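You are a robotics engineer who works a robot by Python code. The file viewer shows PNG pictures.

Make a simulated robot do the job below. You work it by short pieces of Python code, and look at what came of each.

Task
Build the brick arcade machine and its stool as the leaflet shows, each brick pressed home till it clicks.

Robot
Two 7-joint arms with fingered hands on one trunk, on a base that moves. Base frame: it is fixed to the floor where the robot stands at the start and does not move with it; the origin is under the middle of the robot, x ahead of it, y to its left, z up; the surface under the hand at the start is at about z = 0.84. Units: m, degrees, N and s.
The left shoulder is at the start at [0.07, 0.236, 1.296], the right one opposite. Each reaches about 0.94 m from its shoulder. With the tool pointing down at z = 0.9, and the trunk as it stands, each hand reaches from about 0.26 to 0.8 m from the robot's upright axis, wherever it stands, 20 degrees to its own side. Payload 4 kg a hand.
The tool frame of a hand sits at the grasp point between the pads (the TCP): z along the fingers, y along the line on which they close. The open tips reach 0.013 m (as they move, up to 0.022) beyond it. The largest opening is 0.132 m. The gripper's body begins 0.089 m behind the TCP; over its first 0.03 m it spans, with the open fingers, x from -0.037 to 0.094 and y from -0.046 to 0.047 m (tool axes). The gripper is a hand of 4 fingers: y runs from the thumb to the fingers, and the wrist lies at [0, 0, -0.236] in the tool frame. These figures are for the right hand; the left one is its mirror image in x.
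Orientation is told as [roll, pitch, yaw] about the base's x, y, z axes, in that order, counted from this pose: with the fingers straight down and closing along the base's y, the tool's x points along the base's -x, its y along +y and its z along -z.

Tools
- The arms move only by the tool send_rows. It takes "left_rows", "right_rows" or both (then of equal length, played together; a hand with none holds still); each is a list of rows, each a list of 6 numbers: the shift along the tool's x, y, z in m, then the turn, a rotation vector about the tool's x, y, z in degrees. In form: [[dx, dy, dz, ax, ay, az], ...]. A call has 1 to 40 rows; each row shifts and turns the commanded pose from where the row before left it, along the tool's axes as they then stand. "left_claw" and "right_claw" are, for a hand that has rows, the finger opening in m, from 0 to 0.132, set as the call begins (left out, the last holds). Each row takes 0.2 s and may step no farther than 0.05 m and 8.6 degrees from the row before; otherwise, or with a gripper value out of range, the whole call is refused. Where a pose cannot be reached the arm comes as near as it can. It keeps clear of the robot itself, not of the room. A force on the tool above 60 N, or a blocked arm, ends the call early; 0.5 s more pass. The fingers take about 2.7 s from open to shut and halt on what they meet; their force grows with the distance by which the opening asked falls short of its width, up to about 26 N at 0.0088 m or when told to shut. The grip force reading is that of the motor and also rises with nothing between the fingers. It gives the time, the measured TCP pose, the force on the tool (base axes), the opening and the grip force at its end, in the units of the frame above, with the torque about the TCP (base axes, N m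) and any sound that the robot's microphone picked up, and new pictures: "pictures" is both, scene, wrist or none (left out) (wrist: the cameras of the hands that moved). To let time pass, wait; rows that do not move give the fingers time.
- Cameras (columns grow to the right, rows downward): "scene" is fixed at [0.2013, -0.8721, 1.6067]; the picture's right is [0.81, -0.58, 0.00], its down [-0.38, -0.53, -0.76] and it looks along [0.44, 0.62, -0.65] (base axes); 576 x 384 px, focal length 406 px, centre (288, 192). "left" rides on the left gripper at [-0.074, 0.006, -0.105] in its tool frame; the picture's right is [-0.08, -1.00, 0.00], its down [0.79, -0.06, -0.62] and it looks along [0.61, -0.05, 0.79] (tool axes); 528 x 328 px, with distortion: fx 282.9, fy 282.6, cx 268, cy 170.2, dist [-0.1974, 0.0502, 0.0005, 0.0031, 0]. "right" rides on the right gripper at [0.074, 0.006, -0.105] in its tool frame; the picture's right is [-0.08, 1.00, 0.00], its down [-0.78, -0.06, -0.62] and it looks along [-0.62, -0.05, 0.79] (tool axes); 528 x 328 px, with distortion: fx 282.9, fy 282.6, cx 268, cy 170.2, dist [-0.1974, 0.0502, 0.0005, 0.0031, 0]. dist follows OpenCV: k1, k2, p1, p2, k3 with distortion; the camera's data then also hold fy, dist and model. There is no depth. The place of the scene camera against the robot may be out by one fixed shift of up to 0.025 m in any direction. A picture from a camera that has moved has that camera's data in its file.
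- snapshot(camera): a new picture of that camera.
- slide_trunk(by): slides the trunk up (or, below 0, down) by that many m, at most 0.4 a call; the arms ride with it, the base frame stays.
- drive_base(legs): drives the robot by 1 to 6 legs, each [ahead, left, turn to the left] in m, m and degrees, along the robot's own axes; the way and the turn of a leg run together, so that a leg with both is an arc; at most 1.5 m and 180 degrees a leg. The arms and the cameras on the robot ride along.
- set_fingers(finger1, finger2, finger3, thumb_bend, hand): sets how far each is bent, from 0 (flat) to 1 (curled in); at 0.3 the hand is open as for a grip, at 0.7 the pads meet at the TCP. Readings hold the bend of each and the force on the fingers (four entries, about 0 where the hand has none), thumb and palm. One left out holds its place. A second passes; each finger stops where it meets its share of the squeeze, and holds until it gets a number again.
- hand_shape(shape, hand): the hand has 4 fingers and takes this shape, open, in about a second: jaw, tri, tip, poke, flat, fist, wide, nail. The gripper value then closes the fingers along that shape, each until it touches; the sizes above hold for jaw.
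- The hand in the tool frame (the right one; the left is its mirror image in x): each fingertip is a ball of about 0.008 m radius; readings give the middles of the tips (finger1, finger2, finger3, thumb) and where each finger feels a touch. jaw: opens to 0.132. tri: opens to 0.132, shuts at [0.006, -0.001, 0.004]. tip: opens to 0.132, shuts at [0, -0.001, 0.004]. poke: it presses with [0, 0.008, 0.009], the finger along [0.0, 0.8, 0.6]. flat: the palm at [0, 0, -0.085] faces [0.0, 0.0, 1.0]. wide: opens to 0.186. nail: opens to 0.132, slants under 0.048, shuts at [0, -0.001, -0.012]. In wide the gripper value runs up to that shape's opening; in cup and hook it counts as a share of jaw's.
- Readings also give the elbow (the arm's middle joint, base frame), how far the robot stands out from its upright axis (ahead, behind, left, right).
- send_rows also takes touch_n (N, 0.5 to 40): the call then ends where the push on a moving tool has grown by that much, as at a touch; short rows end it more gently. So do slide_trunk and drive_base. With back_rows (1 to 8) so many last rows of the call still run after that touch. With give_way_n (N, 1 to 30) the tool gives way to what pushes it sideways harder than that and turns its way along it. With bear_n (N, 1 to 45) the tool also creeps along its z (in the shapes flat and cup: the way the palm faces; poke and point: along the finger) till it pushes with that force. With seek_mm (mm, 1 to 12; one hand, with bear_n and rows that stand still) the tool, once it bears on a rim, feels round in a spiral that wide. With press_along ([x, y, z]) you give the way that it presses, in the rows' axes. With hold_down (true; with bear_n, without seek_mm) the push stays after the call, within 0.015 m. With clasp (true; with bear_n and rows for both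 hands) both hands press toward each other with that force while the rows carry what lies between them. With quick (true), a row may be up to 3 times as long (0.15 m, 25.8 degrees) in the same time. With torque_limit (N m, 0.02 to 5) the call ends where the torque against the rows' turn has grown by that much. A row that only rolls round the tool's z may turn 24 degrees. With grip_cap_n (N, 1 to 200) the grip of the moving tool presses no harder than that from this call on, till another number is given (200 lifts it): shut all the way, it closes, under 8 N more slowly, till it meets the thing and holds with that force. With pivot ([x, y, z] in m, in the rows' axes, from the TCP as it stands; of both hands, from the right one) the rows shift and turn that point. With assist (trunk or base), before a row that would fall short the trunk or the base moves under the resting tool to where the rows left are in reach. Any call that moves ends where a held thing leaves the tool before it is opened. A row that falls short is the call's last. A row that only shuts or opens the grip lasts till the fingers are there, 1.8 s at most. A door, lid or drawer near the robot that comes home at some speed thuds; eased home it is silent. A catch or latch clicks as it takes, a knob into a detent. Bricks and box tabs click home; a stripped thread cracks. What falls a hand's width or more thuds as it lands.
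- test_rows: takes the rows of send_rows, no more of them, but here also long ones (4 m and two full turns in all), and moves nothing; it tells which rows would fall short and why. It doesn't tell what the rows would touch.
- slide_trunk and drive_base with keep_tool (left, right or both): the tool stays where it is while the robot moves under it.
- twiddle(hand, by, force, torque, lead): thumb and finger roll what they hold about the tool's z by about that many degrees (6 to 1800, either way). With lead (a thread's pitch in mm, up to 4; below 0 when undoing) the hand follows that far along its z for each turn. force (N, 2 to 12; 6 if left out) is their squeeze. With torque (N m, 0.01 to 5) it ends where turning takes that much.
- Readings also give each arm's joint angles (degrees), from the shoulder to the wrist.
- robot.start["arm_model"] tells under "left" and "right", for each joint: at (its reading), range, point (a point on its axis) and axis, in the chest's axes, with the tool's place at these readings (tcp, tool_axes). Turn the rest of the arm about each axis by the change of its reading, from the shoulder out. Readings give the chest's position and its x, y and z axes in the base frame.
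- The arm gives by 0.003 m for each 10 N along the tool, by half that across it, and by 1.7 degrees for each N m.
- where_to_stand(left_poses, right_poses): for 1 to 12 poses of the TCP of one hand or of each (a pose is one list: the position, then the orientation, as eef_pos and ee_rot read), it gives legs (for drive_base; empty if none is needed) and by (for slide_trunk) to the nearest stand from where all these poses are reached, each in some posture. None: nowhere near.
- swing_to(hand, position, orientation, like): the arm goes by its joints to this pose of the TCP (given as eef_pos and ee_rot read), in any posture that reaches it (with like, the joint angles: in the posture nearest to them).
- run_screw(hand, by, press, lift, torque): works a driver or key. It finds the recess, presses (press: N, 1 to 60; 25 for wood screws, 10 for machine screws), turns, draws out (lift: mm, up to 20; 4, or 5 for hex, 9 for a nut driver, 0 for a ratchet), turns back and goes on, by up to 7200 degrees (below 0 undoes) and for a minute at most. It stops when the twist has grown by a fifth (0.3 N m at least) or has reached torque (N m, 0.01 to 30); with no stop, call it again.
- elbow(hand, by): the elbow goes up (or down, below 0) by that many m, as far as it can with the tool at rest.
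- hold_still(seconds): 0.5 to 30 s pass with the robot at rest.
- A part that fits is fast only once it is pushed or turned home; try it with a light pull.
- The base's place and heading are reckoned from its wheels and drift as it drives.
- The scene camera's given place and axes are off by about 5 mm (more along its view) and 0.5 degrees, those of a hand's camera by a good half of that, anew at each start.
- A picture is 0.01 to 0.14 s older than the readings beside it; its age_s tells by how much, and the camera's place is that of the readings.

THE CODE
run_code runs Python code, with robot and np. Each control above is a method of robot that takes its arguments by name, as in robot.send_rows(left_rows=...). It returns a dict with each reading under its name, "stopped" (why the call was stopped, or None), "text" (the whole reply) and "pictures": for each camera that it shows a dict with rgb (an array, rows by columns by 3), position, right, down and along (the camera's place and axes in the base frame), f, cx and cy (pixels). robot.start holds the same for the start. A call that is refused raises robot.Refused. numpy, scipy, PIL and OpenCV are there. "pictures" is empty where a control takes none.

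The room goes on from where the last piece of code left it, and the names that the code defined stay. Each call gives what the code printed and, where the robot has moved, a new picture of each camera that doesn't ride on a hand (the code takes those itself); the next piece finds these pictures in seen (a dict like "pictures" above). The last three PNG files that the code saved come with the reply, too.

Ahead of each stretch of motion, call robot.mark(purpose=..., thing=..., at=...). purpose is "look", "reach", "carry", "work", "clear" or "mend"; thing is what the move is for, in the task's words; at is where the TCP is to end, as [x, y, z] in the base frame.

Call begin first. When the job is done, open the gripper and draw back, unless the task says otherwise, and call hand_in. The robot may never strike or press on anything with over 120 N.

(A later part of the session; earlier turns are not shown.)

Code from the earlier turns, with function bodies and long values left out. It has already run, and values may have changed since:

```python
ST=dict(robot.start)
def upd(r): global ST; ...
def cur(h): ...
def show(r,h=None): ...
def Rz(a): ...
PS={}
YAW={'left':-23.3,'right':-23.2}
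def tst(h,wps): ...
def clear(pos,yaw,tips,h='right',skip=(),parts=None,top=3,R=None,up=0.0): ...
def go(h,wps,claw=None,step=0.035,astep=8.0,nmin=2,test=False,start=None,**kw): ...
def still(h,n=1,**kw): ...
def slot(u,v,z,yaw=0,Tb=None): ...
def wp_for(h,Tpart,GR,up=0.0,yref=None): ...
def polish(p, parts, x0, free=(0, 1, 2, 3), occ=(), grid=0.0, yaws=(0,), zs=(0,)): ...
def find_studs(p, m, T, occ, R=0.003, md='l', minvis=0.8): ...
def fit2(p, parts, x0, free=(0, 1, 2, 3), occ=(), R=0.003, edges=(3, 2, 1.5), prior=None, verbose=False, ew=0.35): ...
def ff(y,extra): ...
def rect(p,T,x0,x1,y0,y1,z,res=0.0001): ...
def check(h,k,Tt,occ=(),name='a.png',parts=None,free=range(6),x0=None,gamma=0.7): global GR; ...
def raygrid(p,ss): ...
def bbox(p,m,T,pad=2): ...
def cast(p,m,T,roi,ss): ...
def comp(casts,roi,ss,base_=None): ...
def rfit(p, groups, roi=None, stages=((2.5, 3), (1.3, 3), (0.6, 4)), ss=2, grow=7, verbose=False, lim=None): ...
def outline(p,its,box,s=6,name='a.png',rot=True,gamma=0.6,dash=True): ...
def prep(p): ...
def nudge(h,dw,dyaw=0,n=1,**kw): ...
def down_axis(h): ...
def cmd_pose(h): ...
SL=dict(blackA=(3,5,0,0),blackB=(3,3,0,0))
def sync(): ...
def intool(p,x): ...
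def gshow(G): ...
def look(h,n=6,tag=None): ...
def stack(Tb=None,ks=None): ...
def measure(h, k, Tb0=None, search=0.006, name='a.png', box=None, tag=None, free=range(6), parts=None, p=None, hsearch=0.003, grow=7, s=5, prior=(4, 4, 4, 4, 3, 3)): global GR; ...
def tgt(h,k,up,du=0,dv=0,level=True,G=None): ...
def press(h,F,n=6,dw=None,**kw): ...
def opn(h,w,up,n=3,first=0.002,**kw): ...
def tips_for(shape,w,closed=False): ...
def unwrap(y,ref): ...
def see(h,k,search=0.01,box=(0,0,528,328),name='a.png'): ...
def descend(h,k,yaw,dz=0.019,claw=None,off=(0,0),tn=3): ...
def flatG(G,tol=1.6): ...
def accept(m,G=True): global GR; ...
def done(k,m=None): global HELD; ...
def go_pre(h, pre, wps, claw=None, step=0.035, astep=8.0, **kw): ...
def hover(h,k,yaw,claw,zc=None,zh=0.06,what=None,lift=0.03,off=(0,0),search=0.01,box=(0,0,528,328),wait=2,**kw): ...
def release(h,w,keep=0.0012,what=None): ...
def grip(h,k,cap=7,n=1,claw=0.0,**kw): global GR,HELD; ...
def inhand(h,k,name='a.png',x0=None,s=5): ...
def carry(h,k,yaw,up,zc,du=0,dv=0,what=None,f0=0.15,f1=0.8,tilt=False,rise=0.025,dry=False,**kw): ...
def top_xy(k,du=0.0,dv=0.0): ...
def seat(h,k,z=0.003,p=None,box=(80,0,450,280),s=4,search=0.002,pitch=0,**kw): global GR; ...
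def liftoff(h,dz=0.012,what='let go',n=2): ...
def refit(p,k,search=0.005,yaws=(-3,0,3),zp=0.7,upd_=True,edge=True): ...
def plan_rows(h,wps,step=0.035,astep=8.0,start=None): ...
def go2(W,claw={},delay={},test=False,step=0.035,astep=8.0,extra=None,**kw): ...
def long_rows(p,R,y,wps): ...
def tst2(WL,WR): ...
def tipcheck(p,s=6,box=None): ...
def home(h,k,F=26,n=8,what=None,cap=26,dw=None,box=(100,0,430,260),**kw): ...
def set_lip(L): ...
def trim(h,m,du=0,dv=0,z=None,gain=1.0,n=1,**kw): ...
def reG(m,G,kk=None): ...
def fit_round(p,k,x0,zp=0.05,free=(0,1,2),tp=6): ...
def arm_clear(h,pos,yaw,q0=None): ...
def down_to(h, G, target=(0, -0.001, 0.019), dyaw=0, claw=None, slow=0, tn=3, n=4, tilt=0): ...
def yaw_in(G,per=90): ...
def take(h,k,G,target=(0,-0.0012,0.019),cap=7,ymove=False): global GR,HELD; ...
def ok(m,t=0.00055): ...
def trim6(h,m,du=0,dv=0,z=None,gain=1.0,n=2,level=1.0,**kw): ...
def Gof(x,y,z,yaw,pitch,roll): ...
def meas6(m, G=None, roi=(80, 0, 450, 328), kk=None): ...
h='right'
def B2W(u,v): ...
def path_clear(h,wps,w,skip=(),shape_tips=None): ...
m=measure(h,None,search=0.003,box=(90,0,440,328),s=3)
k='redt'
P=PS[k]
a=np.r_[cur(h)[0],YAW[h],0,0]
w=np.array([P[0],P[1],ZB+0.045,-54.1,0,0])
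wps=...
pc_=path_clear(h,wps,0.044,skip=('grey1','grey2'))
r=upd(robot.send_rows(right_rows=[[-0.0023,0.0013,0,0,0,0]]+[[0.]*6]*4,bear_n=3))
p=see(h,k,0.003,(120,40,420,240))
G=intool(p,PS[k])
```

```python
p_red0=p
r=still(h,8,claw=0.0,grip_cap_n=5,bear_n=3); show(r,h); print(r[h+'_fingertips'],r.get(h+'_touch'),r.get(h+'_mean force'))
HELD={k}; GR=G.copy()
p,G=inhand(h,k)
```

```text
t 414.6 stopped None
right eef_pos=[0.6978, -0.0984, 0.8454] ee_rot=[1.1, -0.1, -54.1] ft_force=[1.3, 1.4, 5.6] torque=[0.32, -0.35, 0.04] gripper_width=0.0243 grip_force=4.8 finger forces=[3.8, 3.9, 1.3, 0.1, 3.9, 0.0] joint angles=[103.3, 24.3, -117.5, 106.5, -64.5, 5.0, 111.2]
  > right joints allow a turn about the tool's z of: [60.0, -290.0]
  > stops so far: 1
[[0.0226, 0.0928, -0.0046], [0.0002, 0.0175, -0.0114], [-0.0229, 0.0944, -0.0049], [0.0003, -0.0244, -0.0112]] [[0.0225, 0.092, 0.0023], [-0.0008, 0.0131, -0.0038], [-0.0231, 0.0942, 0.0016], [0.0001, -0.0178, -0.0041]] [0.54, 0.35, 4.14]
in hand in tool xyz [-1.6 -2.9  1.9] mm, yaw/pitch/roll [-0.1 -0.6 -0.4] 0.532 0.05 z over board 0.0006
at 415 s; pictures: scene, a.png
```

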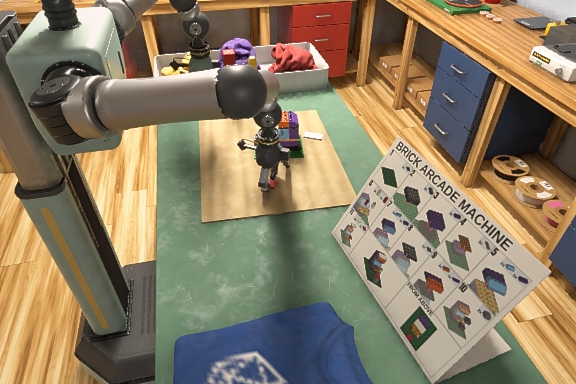

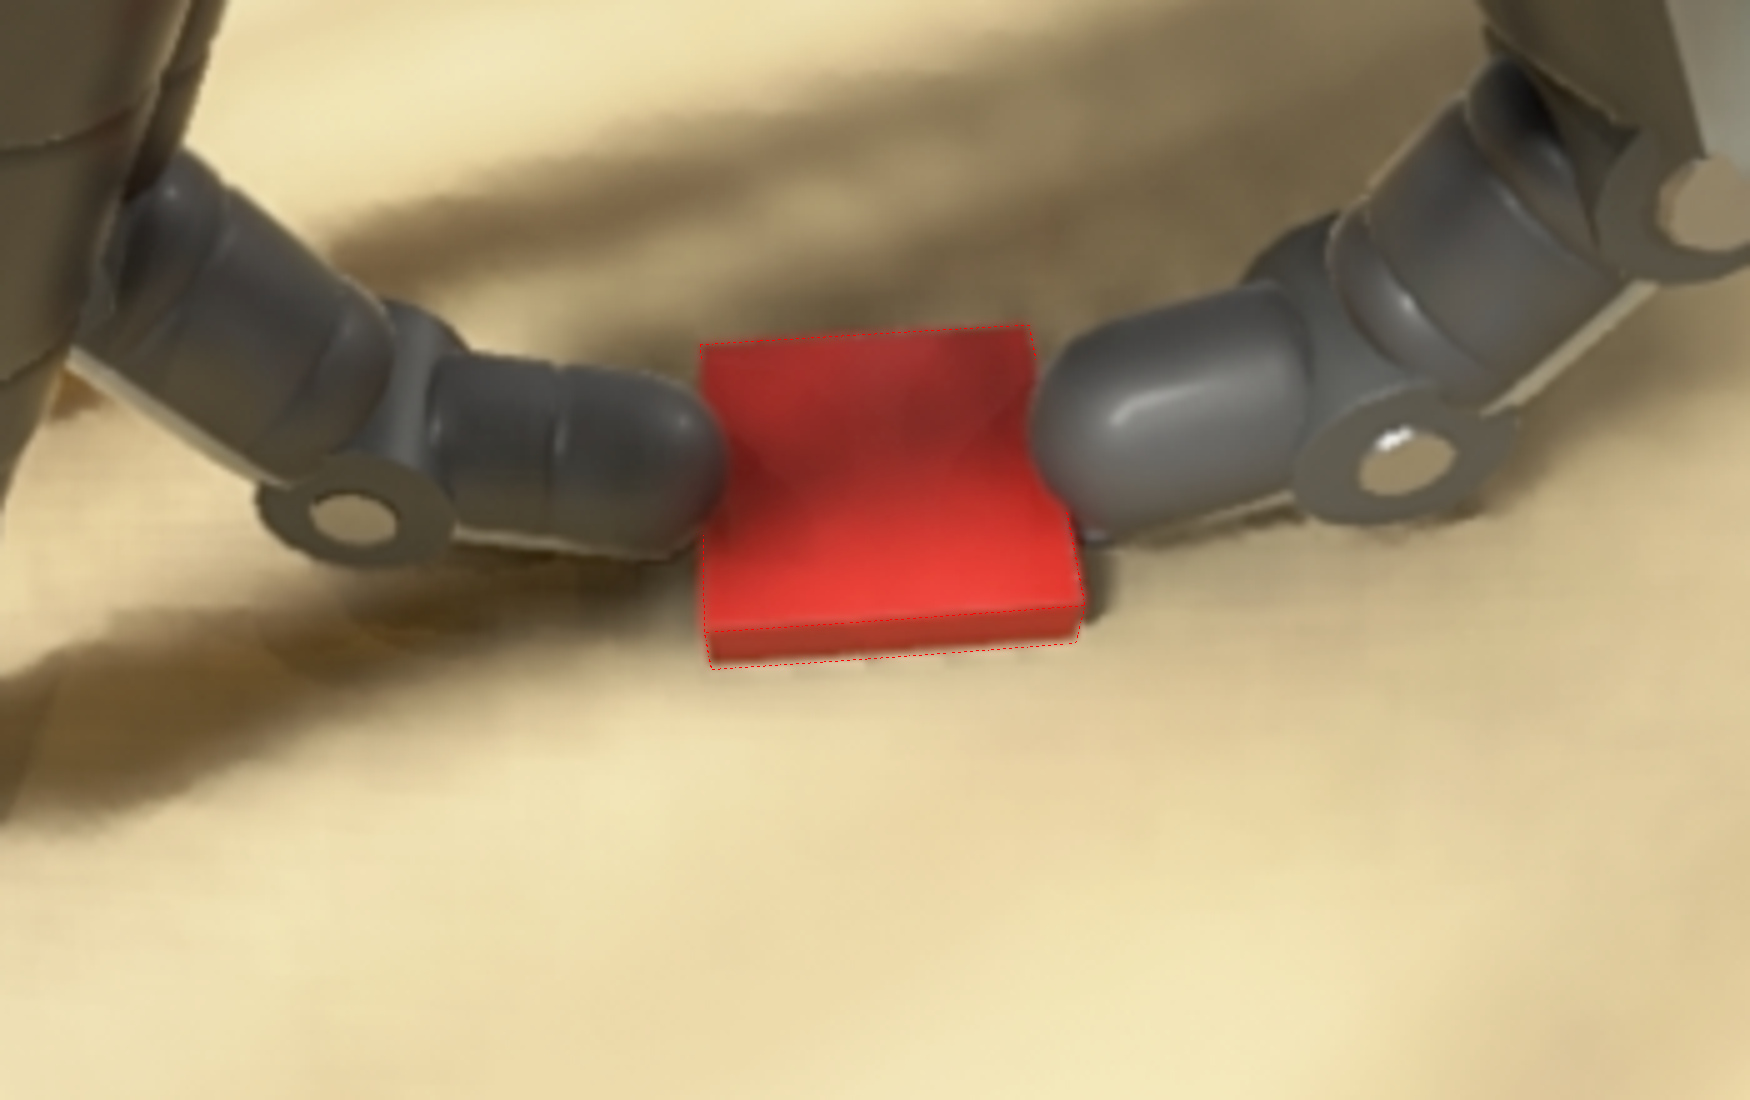

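```python
robot.mark(purpose='carry',thing='red 2x2 tile',at=[0.772,0.081,0.892])
d=np.array(down_axis(h))
r=upd(robot.send_rows(right_rows=[[float(v) for v in -d*s]+[0,0,0] for s in (0.004,0.006,0.008,0.008,0.008)])); show(r,h); print(r[h+'_fingertips'],r.get(h+'_touch'))
GR=G.copy(); p,G=inhand(h,k)
```

```text
t 416.0 stopped None
right eef_pos=[0.6955, -0.0999, 0.8779] ee_rot=[0.1, -0.3, -54.2] ft_force=[-0.6, -0.7, -0.2] torque=[-0.02, -0.01, -0.02] gripper_width=0.0239 grip_force=5.0 finger forces=[0.0, 4.0, 0.0, 0.1, 4.0, 0.1] joint angles=[106.4, 24.6, -115.4, 107.9, -68.0, 8.1, 112.5]
  > right joints allow a turn about the tool's z of: [60.0, -290.0]
  > stops so far: 1
[[0.0233, 0.0875, 0.0], [0.0002, 0.0175, -0.0114], [-0.0234, 0.0909, -0.0037], [0.0003, -0.0244, -0.0112]] [None, [-0.0001, 0.0134, -0.0039], None, [0.0004, -0.0185, -0.0023]]
in hand in tool xyz [-1.8 -2.8  2.2] mm, yaw/pitch/roll [-0.2  0.5 -0. ] 0.614 0.07 z over board 0.0329
at 416 s; pictures: scene, a.png
```

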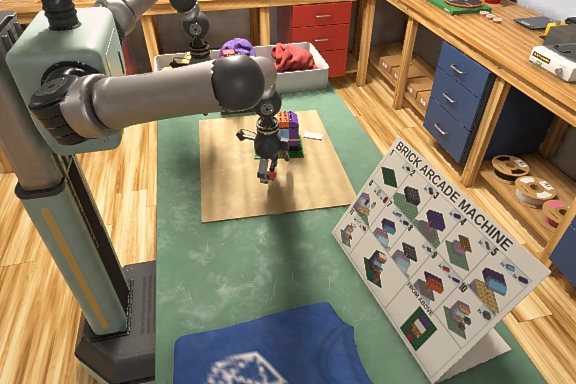

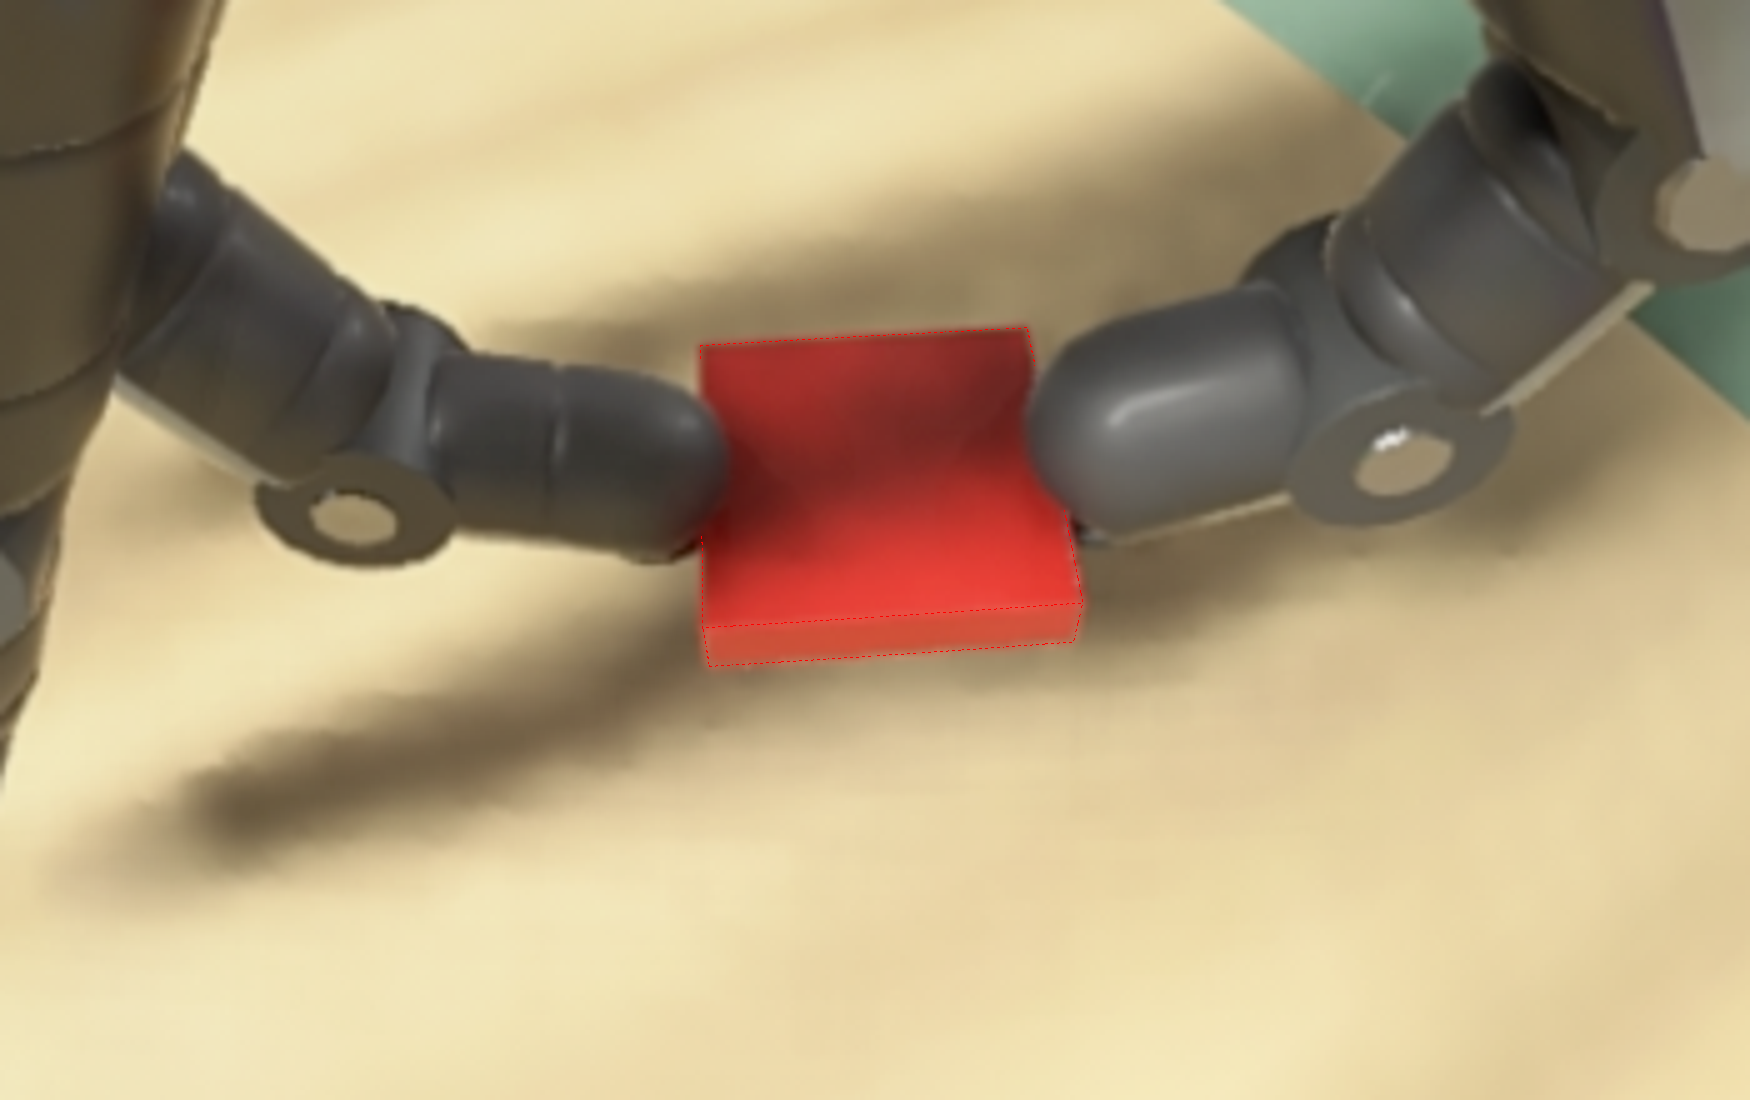

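```python
BIAS=np.array([0.00125,0.00015,-0.0021])
def unb(G): G=G.copy(); G[:3,3]+=BIAS; return G
Gfit=G.copy(); GR=flatG(unb(G))
w=np.array(wp_for(h,slot(*SL[k]),GR,0.014,-32.5)); w[4:]=0; a=np.r_[cur(h)[0],YAW[h],0,0]; print(w)
wps=[np.r_[B2W(-0.05,-0.18),0.918,-50,0,0],np.r_[B2W(-0.09,-0.08),0.938,-35,0,0],np.r_[B2W(-0.07,-0.012),0.925,w[3],0,0],w]
pc_=path_clear(h,wps,0.032,skip=(k,'grey1')); print(pc_); assert pc_[0][0]>10
r=go(h,wps,step=0.024); show(r,h); print(r[h+'_fingertips'])
GR=Gfit.copy(); m=measure(h,k,search=0.003,hsearch=0,box=(90,0,440,328),s=4); m2=reG(m,unb(m['G'])); m3=reG(m,unb(Gfit))
```

```text
[  0.773    0.0831   0.9044 -32.2692   0.       0.    ]
[(np.float64(17.5), 'wr', 2, 2, array([  0.698,  -0.005,   0.936, -38.556])), (np.float64(18.3), 'wr', 2, 2, array([  0.696,  -0.015,   0.935, -39.863])), (np.float64(19.2), 'grey2', 3, 2, array([  0.773,   0.083,   0.904, -32.269]))]
t 418.9 stopped None
right eef_pos=[0.7747, 0.0824, 0.9041] ee_rot=[0.4, 0.2, -32.1] ft_force=[0.6, 0.1, -0.5] torque=[0.04, 0.01, 0.03] gripper_width=0.0239 grip_force=5.8 finger forces=[0.1, 3.8, 0.0, 0.1, 3.8, 0.0] joint angles=[107.5, -5.8, -111.7, 84.9, -67.6, 19.4, 100.2]
  > right joints allow a turn about the tool's z of: [80.0, -170.0]
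  > stops so far: 1
[[0.0233, 0.0875, 0.0], [0.0002, 0.0175, -0.0114], [-0.0234, 0.0909, -0.0037], [0.0003, -0.0244, -0.0112]]
base [  0.8271   0.0453   0.845  -32.4123   0.       0.    ] moved [ 1.1 -1.  -0.4] 0.07 0.578 0.01
held in tool xyz [-0.9 -2.6  0.8] mm, yaw/pitch/roll [-0.2  0.3 -0.5]  vs slot (u back+, v left+, z) mm [ 0.8  0.6 13.4] yaw/roll/pitch [ 0.2 -0.1  0.5]
with in tool xyz [ 0.3 -2.5 -1.3] mm, yaw/pitch/roll [-0.2  0.3 -0.5] -> [-0.5  0.7 15.5] [ 0.2 -0.1  0.5]
with in tool xyz [-0.5 -2.6  0.1] mm, yaw/pitch/roll [-0.2  0.5 -0. ] -> [ 0.4  0.6 14.1] [0.1 0.4 0.8]
at 419 s; pictures: scene, a.png
```

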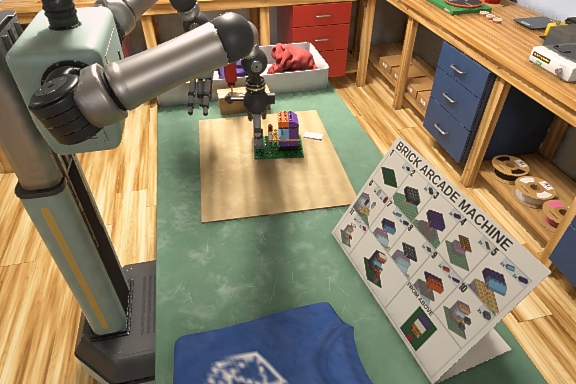

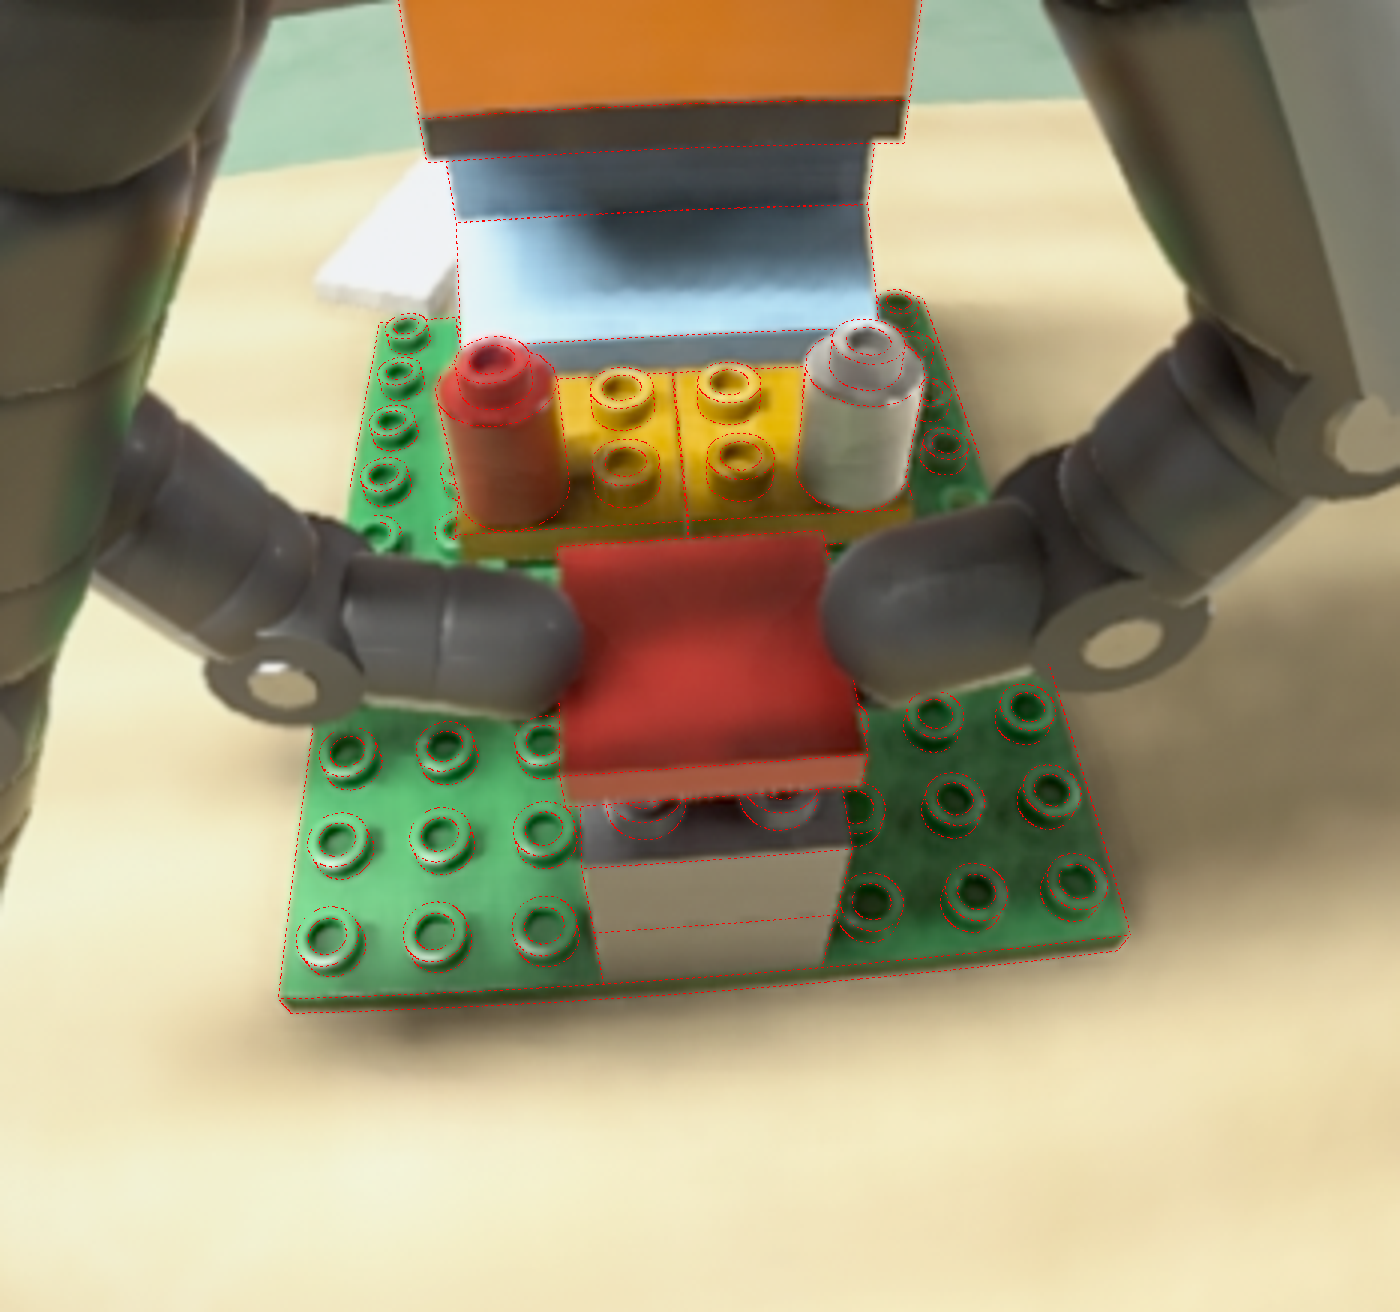

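```python
GT=unb(Gfit); GT[0,3]=-0.00045; m=reG(m,GT); accept(m)
r=trim(h,m,du=0,dv=0,z=0.0058,n=3,gain=0.95)
m=measure(h,k,search=0.0,hsearch=0,box=(90,0,440,328),s=4); m2=reG(m,GT); print(cmd_pose(h)[0],cur(h)[0])
```

```text
with in tool xyz [-0.4 -2.6  0.1] mm, yaw/pitch/roll [-0.2  0.5 -0. ] -> [ 0.3  0.6 14.1] [0.1 0.4 0.8]
t 420.5 stopped None
right eef_pos=[0.7718, 0.0825, 0.8954] ee_rot=[0.4, 0.2, -32.1] ft_force=[0.0, -0.2, 0.2] torque=[-0.03, -0.03, 0.03] gripper_width=0.0239 grip_force=4.8 finger forces=[0.1, 3.9, 0.1, 0.0, 3.9, 0.0] joint angles=[106.6, -5.7, -112.1, 85.1, -67.2, 18.4, 100.3]
  > right joints allow a turn about the tool's z of: [80.0, -170.0]
  > stops so far: 1
base [  0.8255   0.0458   0.845  -32.3807   0.       0.    ] moved [-1.6  0.5 -0.1] 0.03 0.575 0.07
held in tool xyz [-0.9 -2.7  0.6] mm, yaw/pitch/roll [ 0.1 -0.2 -0.4]  vs slot (u back+, v left+, z) mm [-0.1 -0.5  5. ] yaw/roll/pitch [ 0.3 -0.  -0. ]
with in tool xyz [-0.4 -2.6  0.1] mm, yaw/pitch/roll [-0.2  0.5 -0. ] -> [-0.5 -0.4  5.5] [0.1 0.4 0.8]
[0.7726 0.0827 0.8961] [0.7718 0.0825 0.8954]
at 420 s; pictures: scene, a.png
```

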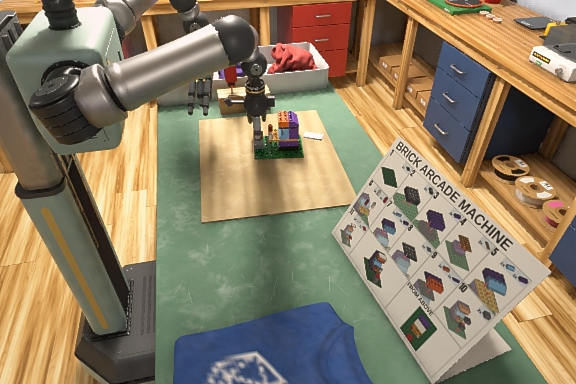

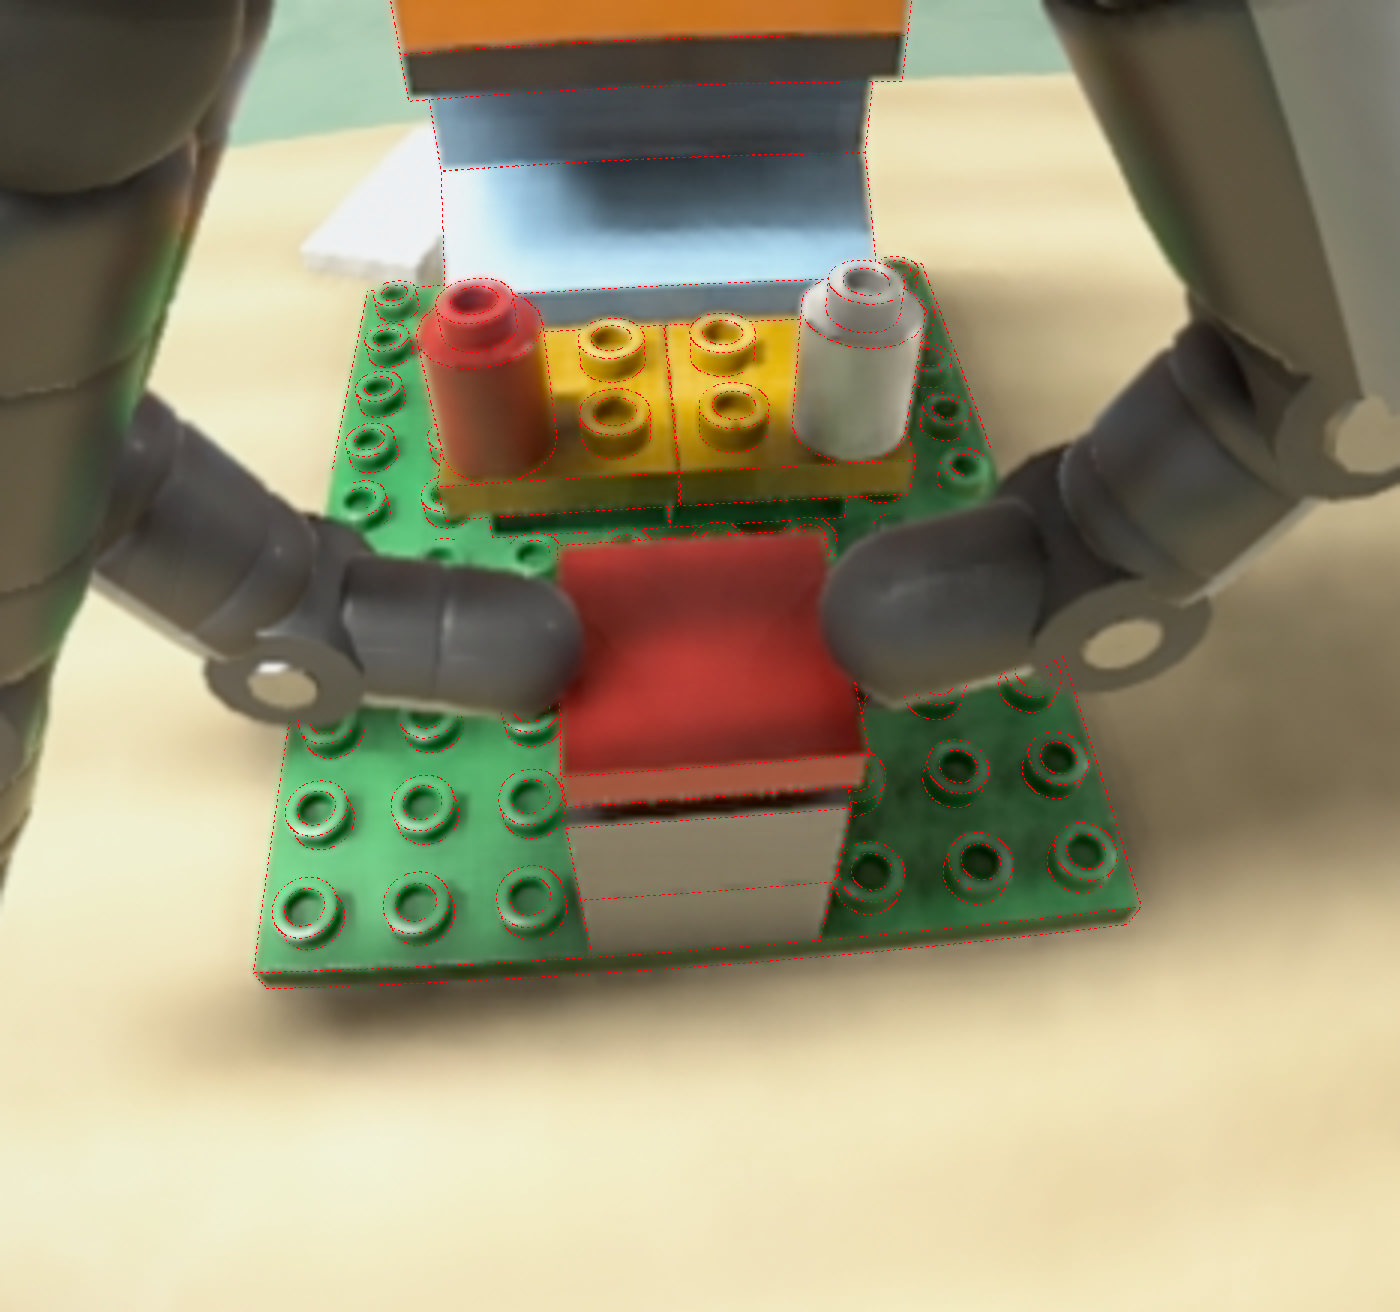

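```python
accept(m2)
p0=cur(h)[0]; robot.mark(purpose='work',thing='red 2x2 tile',at=[float(p0[0]),float(p0[1]),float(p0[2]-0.006)])
r=press(h,5,6,dw=[0.0002,0.0003,0],grip_cap_n=7); print(r.get(h+'_touch'))
m=seat(h,k,0.003,box=(90,0,440,328),prior=(4,4,4,4,5,5))
```

```text
t 421.9 stopped None
right eef_pos=[0.7719, 0.0825, 0.895] ee_rot=[0.4, 0.1, -32.2] ft_force=[-0.5, -1.0, 4.6] torque=[-0.02, -0.03, 0.0] gripper_width=0.0232 grip_force=6.8 finger forces=[0.0, 7.7, 0.1, 0.0, 8.2, 0.0] joint angles=[106.3, -5.8, -112.2, 84.9, -67.1, 18.2, 100.3]
  > right joints allow a turn about the tool's z of: [80.0, -170.0]
  > stops so far: 1
mean [-0.39, -0.77, 4.29] [[0.0227, 0.0865, 0.0016], [-0.0003, 0.0195, -0.011], [-0.0232, 0.083, 0.0016], [0.0003, -0.0244, -0.0112]]
[None, [0.0004, 0.014, -0.0036], None, [-0.0011, -0.0181, -0.0035]]
base [  0.8251   0.0458   0.8466 -32.4287   0.       0.    ] moved [-0.4 -0.   1.6] -0.05 0.578 0.11
held in tool xyz [-1.  -2.4  0.6] mm, yaw/pitch/roll [ 0.2 -0.5 -0.9]  vs slot (u back+, v left+, z) mm [0.4 0.1 2.9] yaw/roll/pitch [ 0.5 -0.5 -0.4]
at 422 s; pictures: scene, a.png
```

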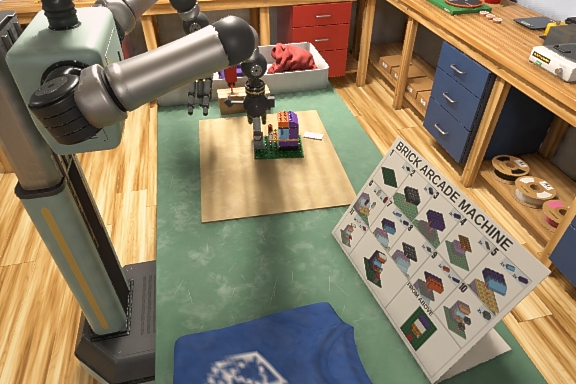

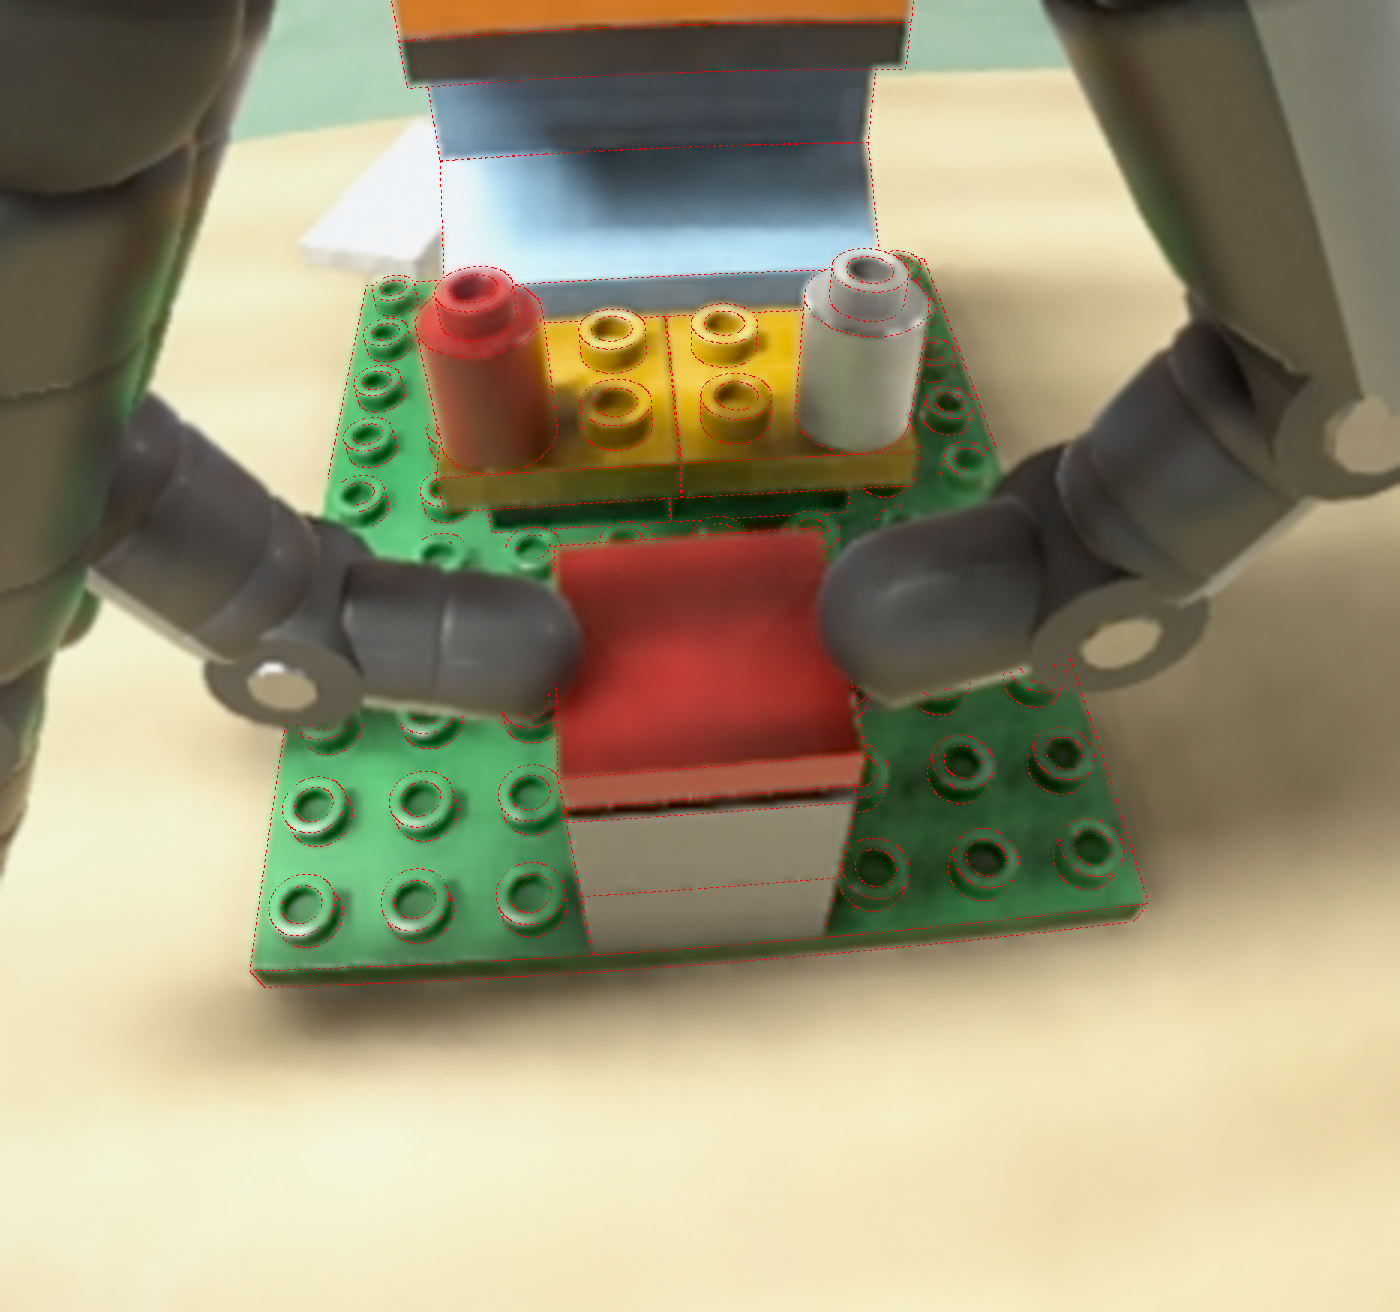

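```python
accept(m,False)
r,m=home(h,k,23,7,'red 2x2 tile',cap=20,box=(90,0,440,328))
```

```text
t 423.6 stopped None
right eef_pos=[0.7723, 0.0835, 0.8871] ee_rot=[0.2, 0.1, -32.3] ft_force=[-1.4, -0.8, 23.1] torque=[-0.08, 0.04, 0.01] gripper_width=0.0255 grip_force=19.8 finger forces=[0.1, 25.1, 0.1, 0.0, 27.1, 0.0] joint angles=[105.5, -6.2, -112.6, 84.3, -66.9, 17.6, 100.0]
  > right joints allow a turn about the tool's z of: [80.0, -170.0]
  > heard: click
  > stops so far: 1
mean [-1.26, -1.25, 16.72] [[0.0237, 0.083, 0.002], [0.0008, 0.0182, -0.0117], [-0.0224, 0.0779, 0.0036], [-0.0004, -0.0241, -0.0126]]
[None, [0.0006, 0.0139, -0.0073], None, [0.0, -0.0178, -0.0056]]
base [  0.8252   0.0465   0.8446 -32.4404   0.       0.    ] moved [ 0.1  0.7 -2. ] -0.01 0.614 0.18
held in tool xyz [-1.2 -2.7 -2. ] mm, yaw/pitch/roll [-0.  -0.  -0.8]  vs slot (u back+, v left+, z) mm [ 0.7  0.1 -0.3] yaw/roll/pitch [ 0.1 -0.6  0.1]
at 424 s; pictures: scene, a.png
```

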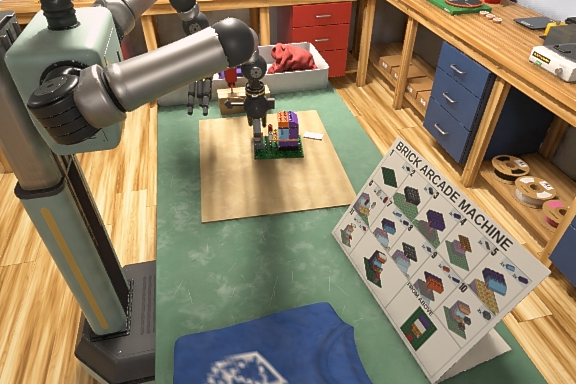

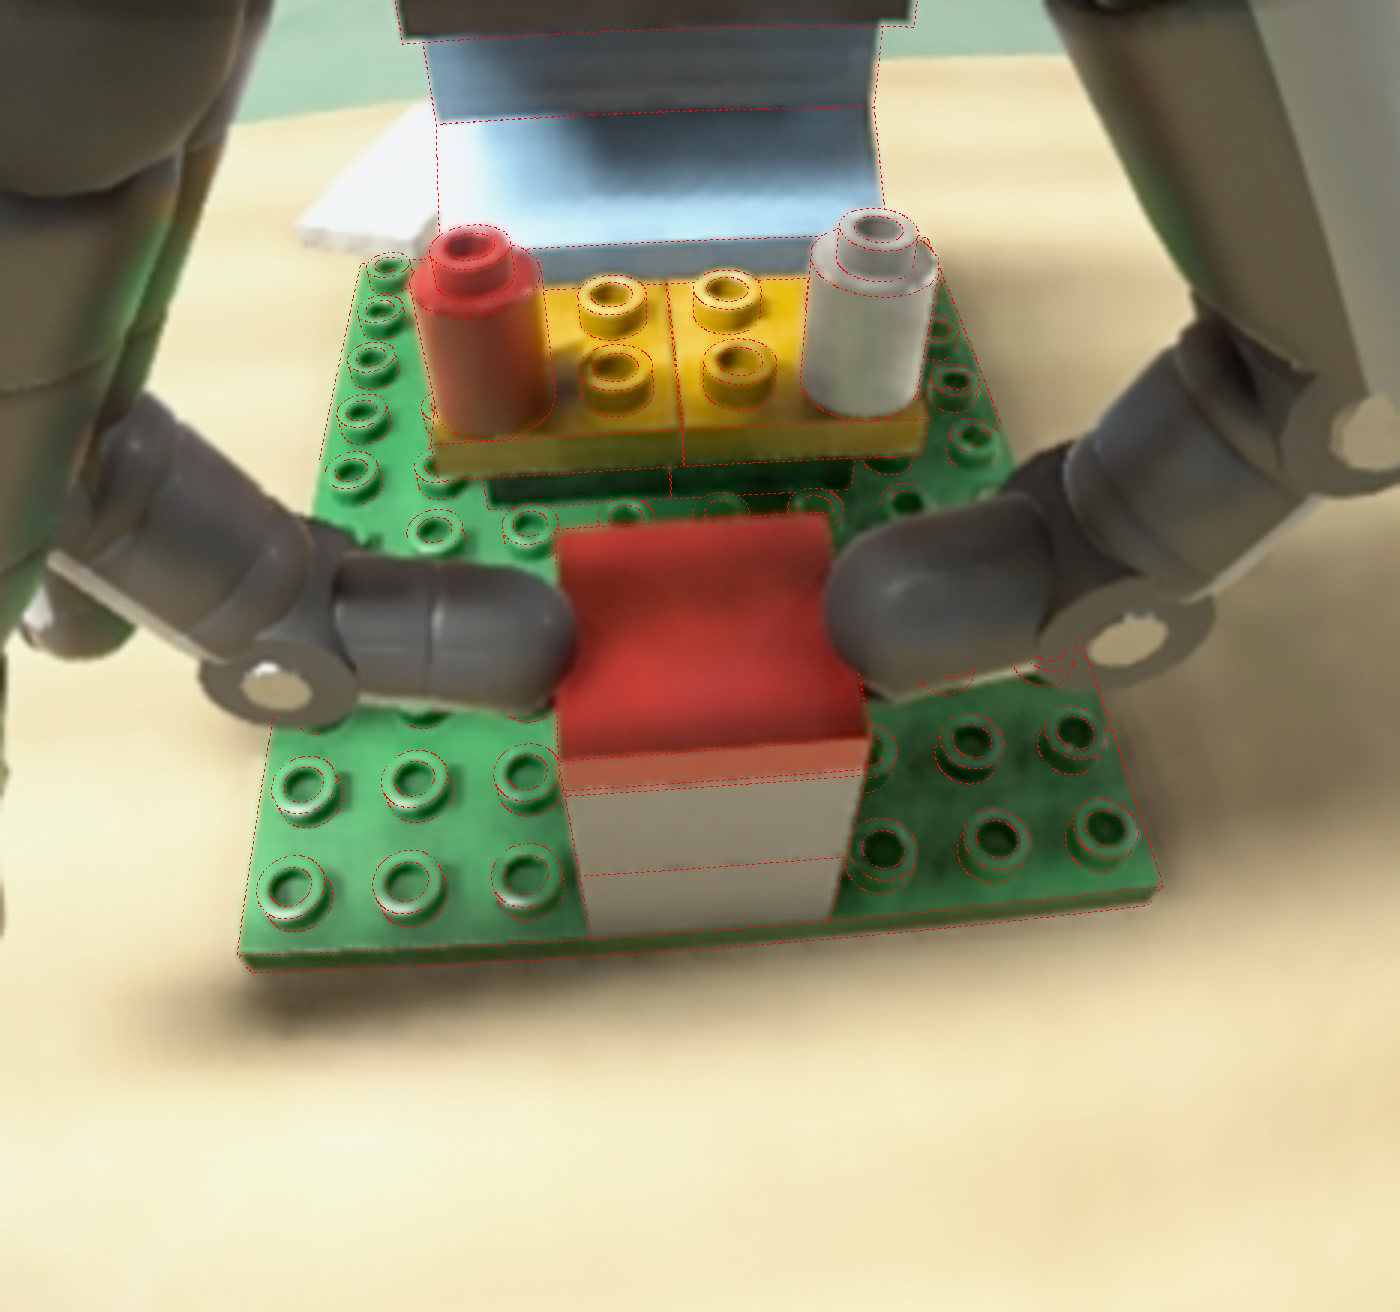

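```python
done(k,m); k='whitet'; P=PS[k].copy(); P[0]-=0.002
uv=Rz(-PS['base'][3])@np.r_[P[:2]-PS['base'][:2],0]; print(uv)
a=np.r_[cur(h)[0],YAW[h],0,0]; w=np.array([P[0],P[1],0.895,-53.5,0,0])
wps=[np.r_[B2W(-0.067,0.002),0.94,a[3],0,0],np.r_[B2W(-0.045,0.022),1.0,-35,0,0],np.r_[B2W(0.085,0.065),1.0,-49,0,0],np.r_[B2W(uv[0]+0.002,uv[1]+0.006),0.945,-53.5,0,0],w]
print(path_clear(h,wps,0.09,skip=('grey1','grey2','redt',k)))
print(clear(np.array([P[0],P[1],0.842]),-53.5,tips_for('tip',0.09,True)-[0,0,0.012],h,skip=(k,),top=5,up=0.05))
q=top_xy(k)
tst(h,[list(x[:4]) for x in wps]+[[P[0],P[1],0.841,-53.5],[P[0],P[1],0.99,-53.5],[q[0],q[1],0.99,57.6],[q[0],q[1],0.955,57.6]])
print(arm_clear(h,[P[0],P[1],0.842],-53.5),arm_clear(h,[q[0],q[1],0.96],57.6))
go(h,wps,step=0.03,test=True);
```

```text
[0.1261 0.0565 0.    ]
[(np.float64(23.6), 'orange', 3, 2, array([  0.858,   0.079,   1.   , -41.016])), (np.float64(23.6), 'orange', 3, 2, array([  0.868,   0.077,   1.   , -42.01 ])), (np.float64(23.6), 'psl', 3, 2, array([  0.896,   0.069,   1.   , -45.017]))]
[(np.float64(16.3), 'base', 3, 1), (np.float64(21.3), 'psl', 4, 0), (np.float64(25.9), 'blk44', 4, 0), (np.float64(28.5), 'pur4', 4, 0), (np.float64(28.7), 'pur2', 3, 0)]
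["right hand would fall short: row 3, 4, 5, 6, 7, 8 (row 3: the arm would meet the robot's body; short by 0.064 m and 7.0 degrees; another posture of the arm reaches the last pose; with assist the robot looks for a place from which the rows are in reach)"]
(array([  97.,  -23., -147.,   36.,  -43.,   47.,  110.]), np.float64(41.6), {'fore': 255, 'wrist': 259, 'hand': 257, 'cam': 215}) (array([ 118.,  -12., -128.,   70.,  -56.,   40.,    4.]), np.float64(0.0), {'fore': 295, 'wrist': 262, 'hand': 249, 'cam': 325})
14 rows; right hand would fall short: row 8, 9, 10, 11 (row 8: the arm would meet the robot's body; short by 0.027 m and 3.0 degrees; no clear posture reaches the last pose from here; it does with the base 0.1 m ahead and 0.0 to the left; it does with the tool turned by [-2.0, -15.0, 0.0] degrees about the base axes; with assist the robot looks for a place from which the rows are in reach)
right fingertips at the last pose, as now bent (base frame): [[1.016, 0.094, 0.883], [0.978, 0.037, 0.898], [1.039, 0.054, 0.881], [0.943, 0.012, 0.899]]
at 424 s; pictures: scene
```

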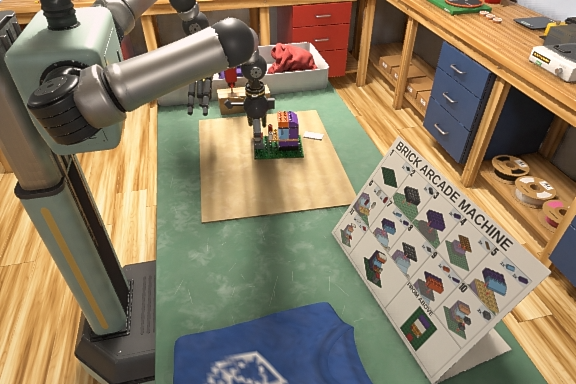

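```python
P=PS[k].copy(); print(YAW,cur('left')[0],cmd_pose('left')[0])
WR=[[0.77,0.083,0.93,-32.3],[0.70,0.0,0.96,-28],[0.60,-0.16,0.98,-20]]
for y in (-53.5,):
    WL=[[0.72,0.23,1.0,110],[0.85,0.18,1.0,30],[P[0]+0.004,P[1]+0.01,0.98,y],[P[0],P[1],0.895,y],[P[0],P[1],0.841,y],[P[0],P[1],0.99,y],[q[0],q[1],0.99,57.6],[q[0],q[1],0.95,57.6]]
    tst2(WL,WR)
print(robot.where_to_stand(left_poses=[[P[0],P[1],0.842,0,0,-53.5],[P[0],P[1],0.99,0,0,-53.5]])['text'])
q0=ST['left_joint angles']
for wp in WL:
    qq,e,o=arm_clear('left',wp[:3],wp[3],q0); q0=qq; print(np.round(wp,3),qq,e,o)
print([j['range'] for j in robot.start['arm_model']['left']['joints']] if 'joints' in robot.start['arm_model']['left'] else robot.start['arm_model']['left'].keys())
```

```text
{'left': np.float64(138.7), 'right': np.float64(-32.1)} [0.6785 0.2329 0.9838] [0.6792 0.2329 0.9841]
['every row is in reach']
legs: [[0.075, -0.15, 0.0], [0.0, 0.0, -15.0]]
by: 0.0
[  0.72   0.23   1.   110.  ] [ 118.   49. -102.  135.  -84.   20.   38.] 0.0 {'fore': 215, 'wrist': 158, 'hand': 124, 'cam': 135}
[ 0.85  0.18  1.   30.  ] [ 119.   37. -114.  104.  -80.   21.  -63.] 0.0 {'fore': 209, 'wrist': 150, 'hand': 114, 'cam': 93}
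[  0.968   0.037   0.98  -53.5  ] [ 110.    1. -132.   46.  -73.   43. -166.] 0.0 {'fore': 236, 'wrist': 266, 'hand': 249, 'cam': 323}
[  0.964   0.027   0.895 -53.5  ] [ 102.    1. -131.   46.  -67.   37. -162.] 0.0 {'fore': 197, 'wrist': 259, 'hand': 257, 'cam': 329}
[  0.964   0.027   0.841 -53.5  ] [  96.   -0. -132.   43.  -63.   34. -161.] 0.0 {'fore': 175, 'wrist': 259, 'hand': 257, 'cam': 329}
[  0.964   0.027   0.99  -53.5  ] [ 108.   -1. -129.   40.  -79.   41. -171.] 0.0 {'fore': 237, 'wrist': 278, 'hand': 258, 'cam': 333}
[ 0.839  0.038  0.99  57.6  ] [ 109.   16. -104.   83.  -84.   20.  -33.] 0.0 {'fore': 206, 'wrist': 270, 'hand': 251, 'cam': 207}
[ 0.839  0.038  0.95  57.6  ] [ 106.   17. -106.   84.  -81.   16.  -32.] 0.0 {'fore': 184, 'wrist': 259, 'hand': 249, 'cam': 203}
dict_keys(['at', 'range', 'point', 'axis', 'slides', 'tcp', 'tool_axes'])
at 424 s; pictures: scene
```

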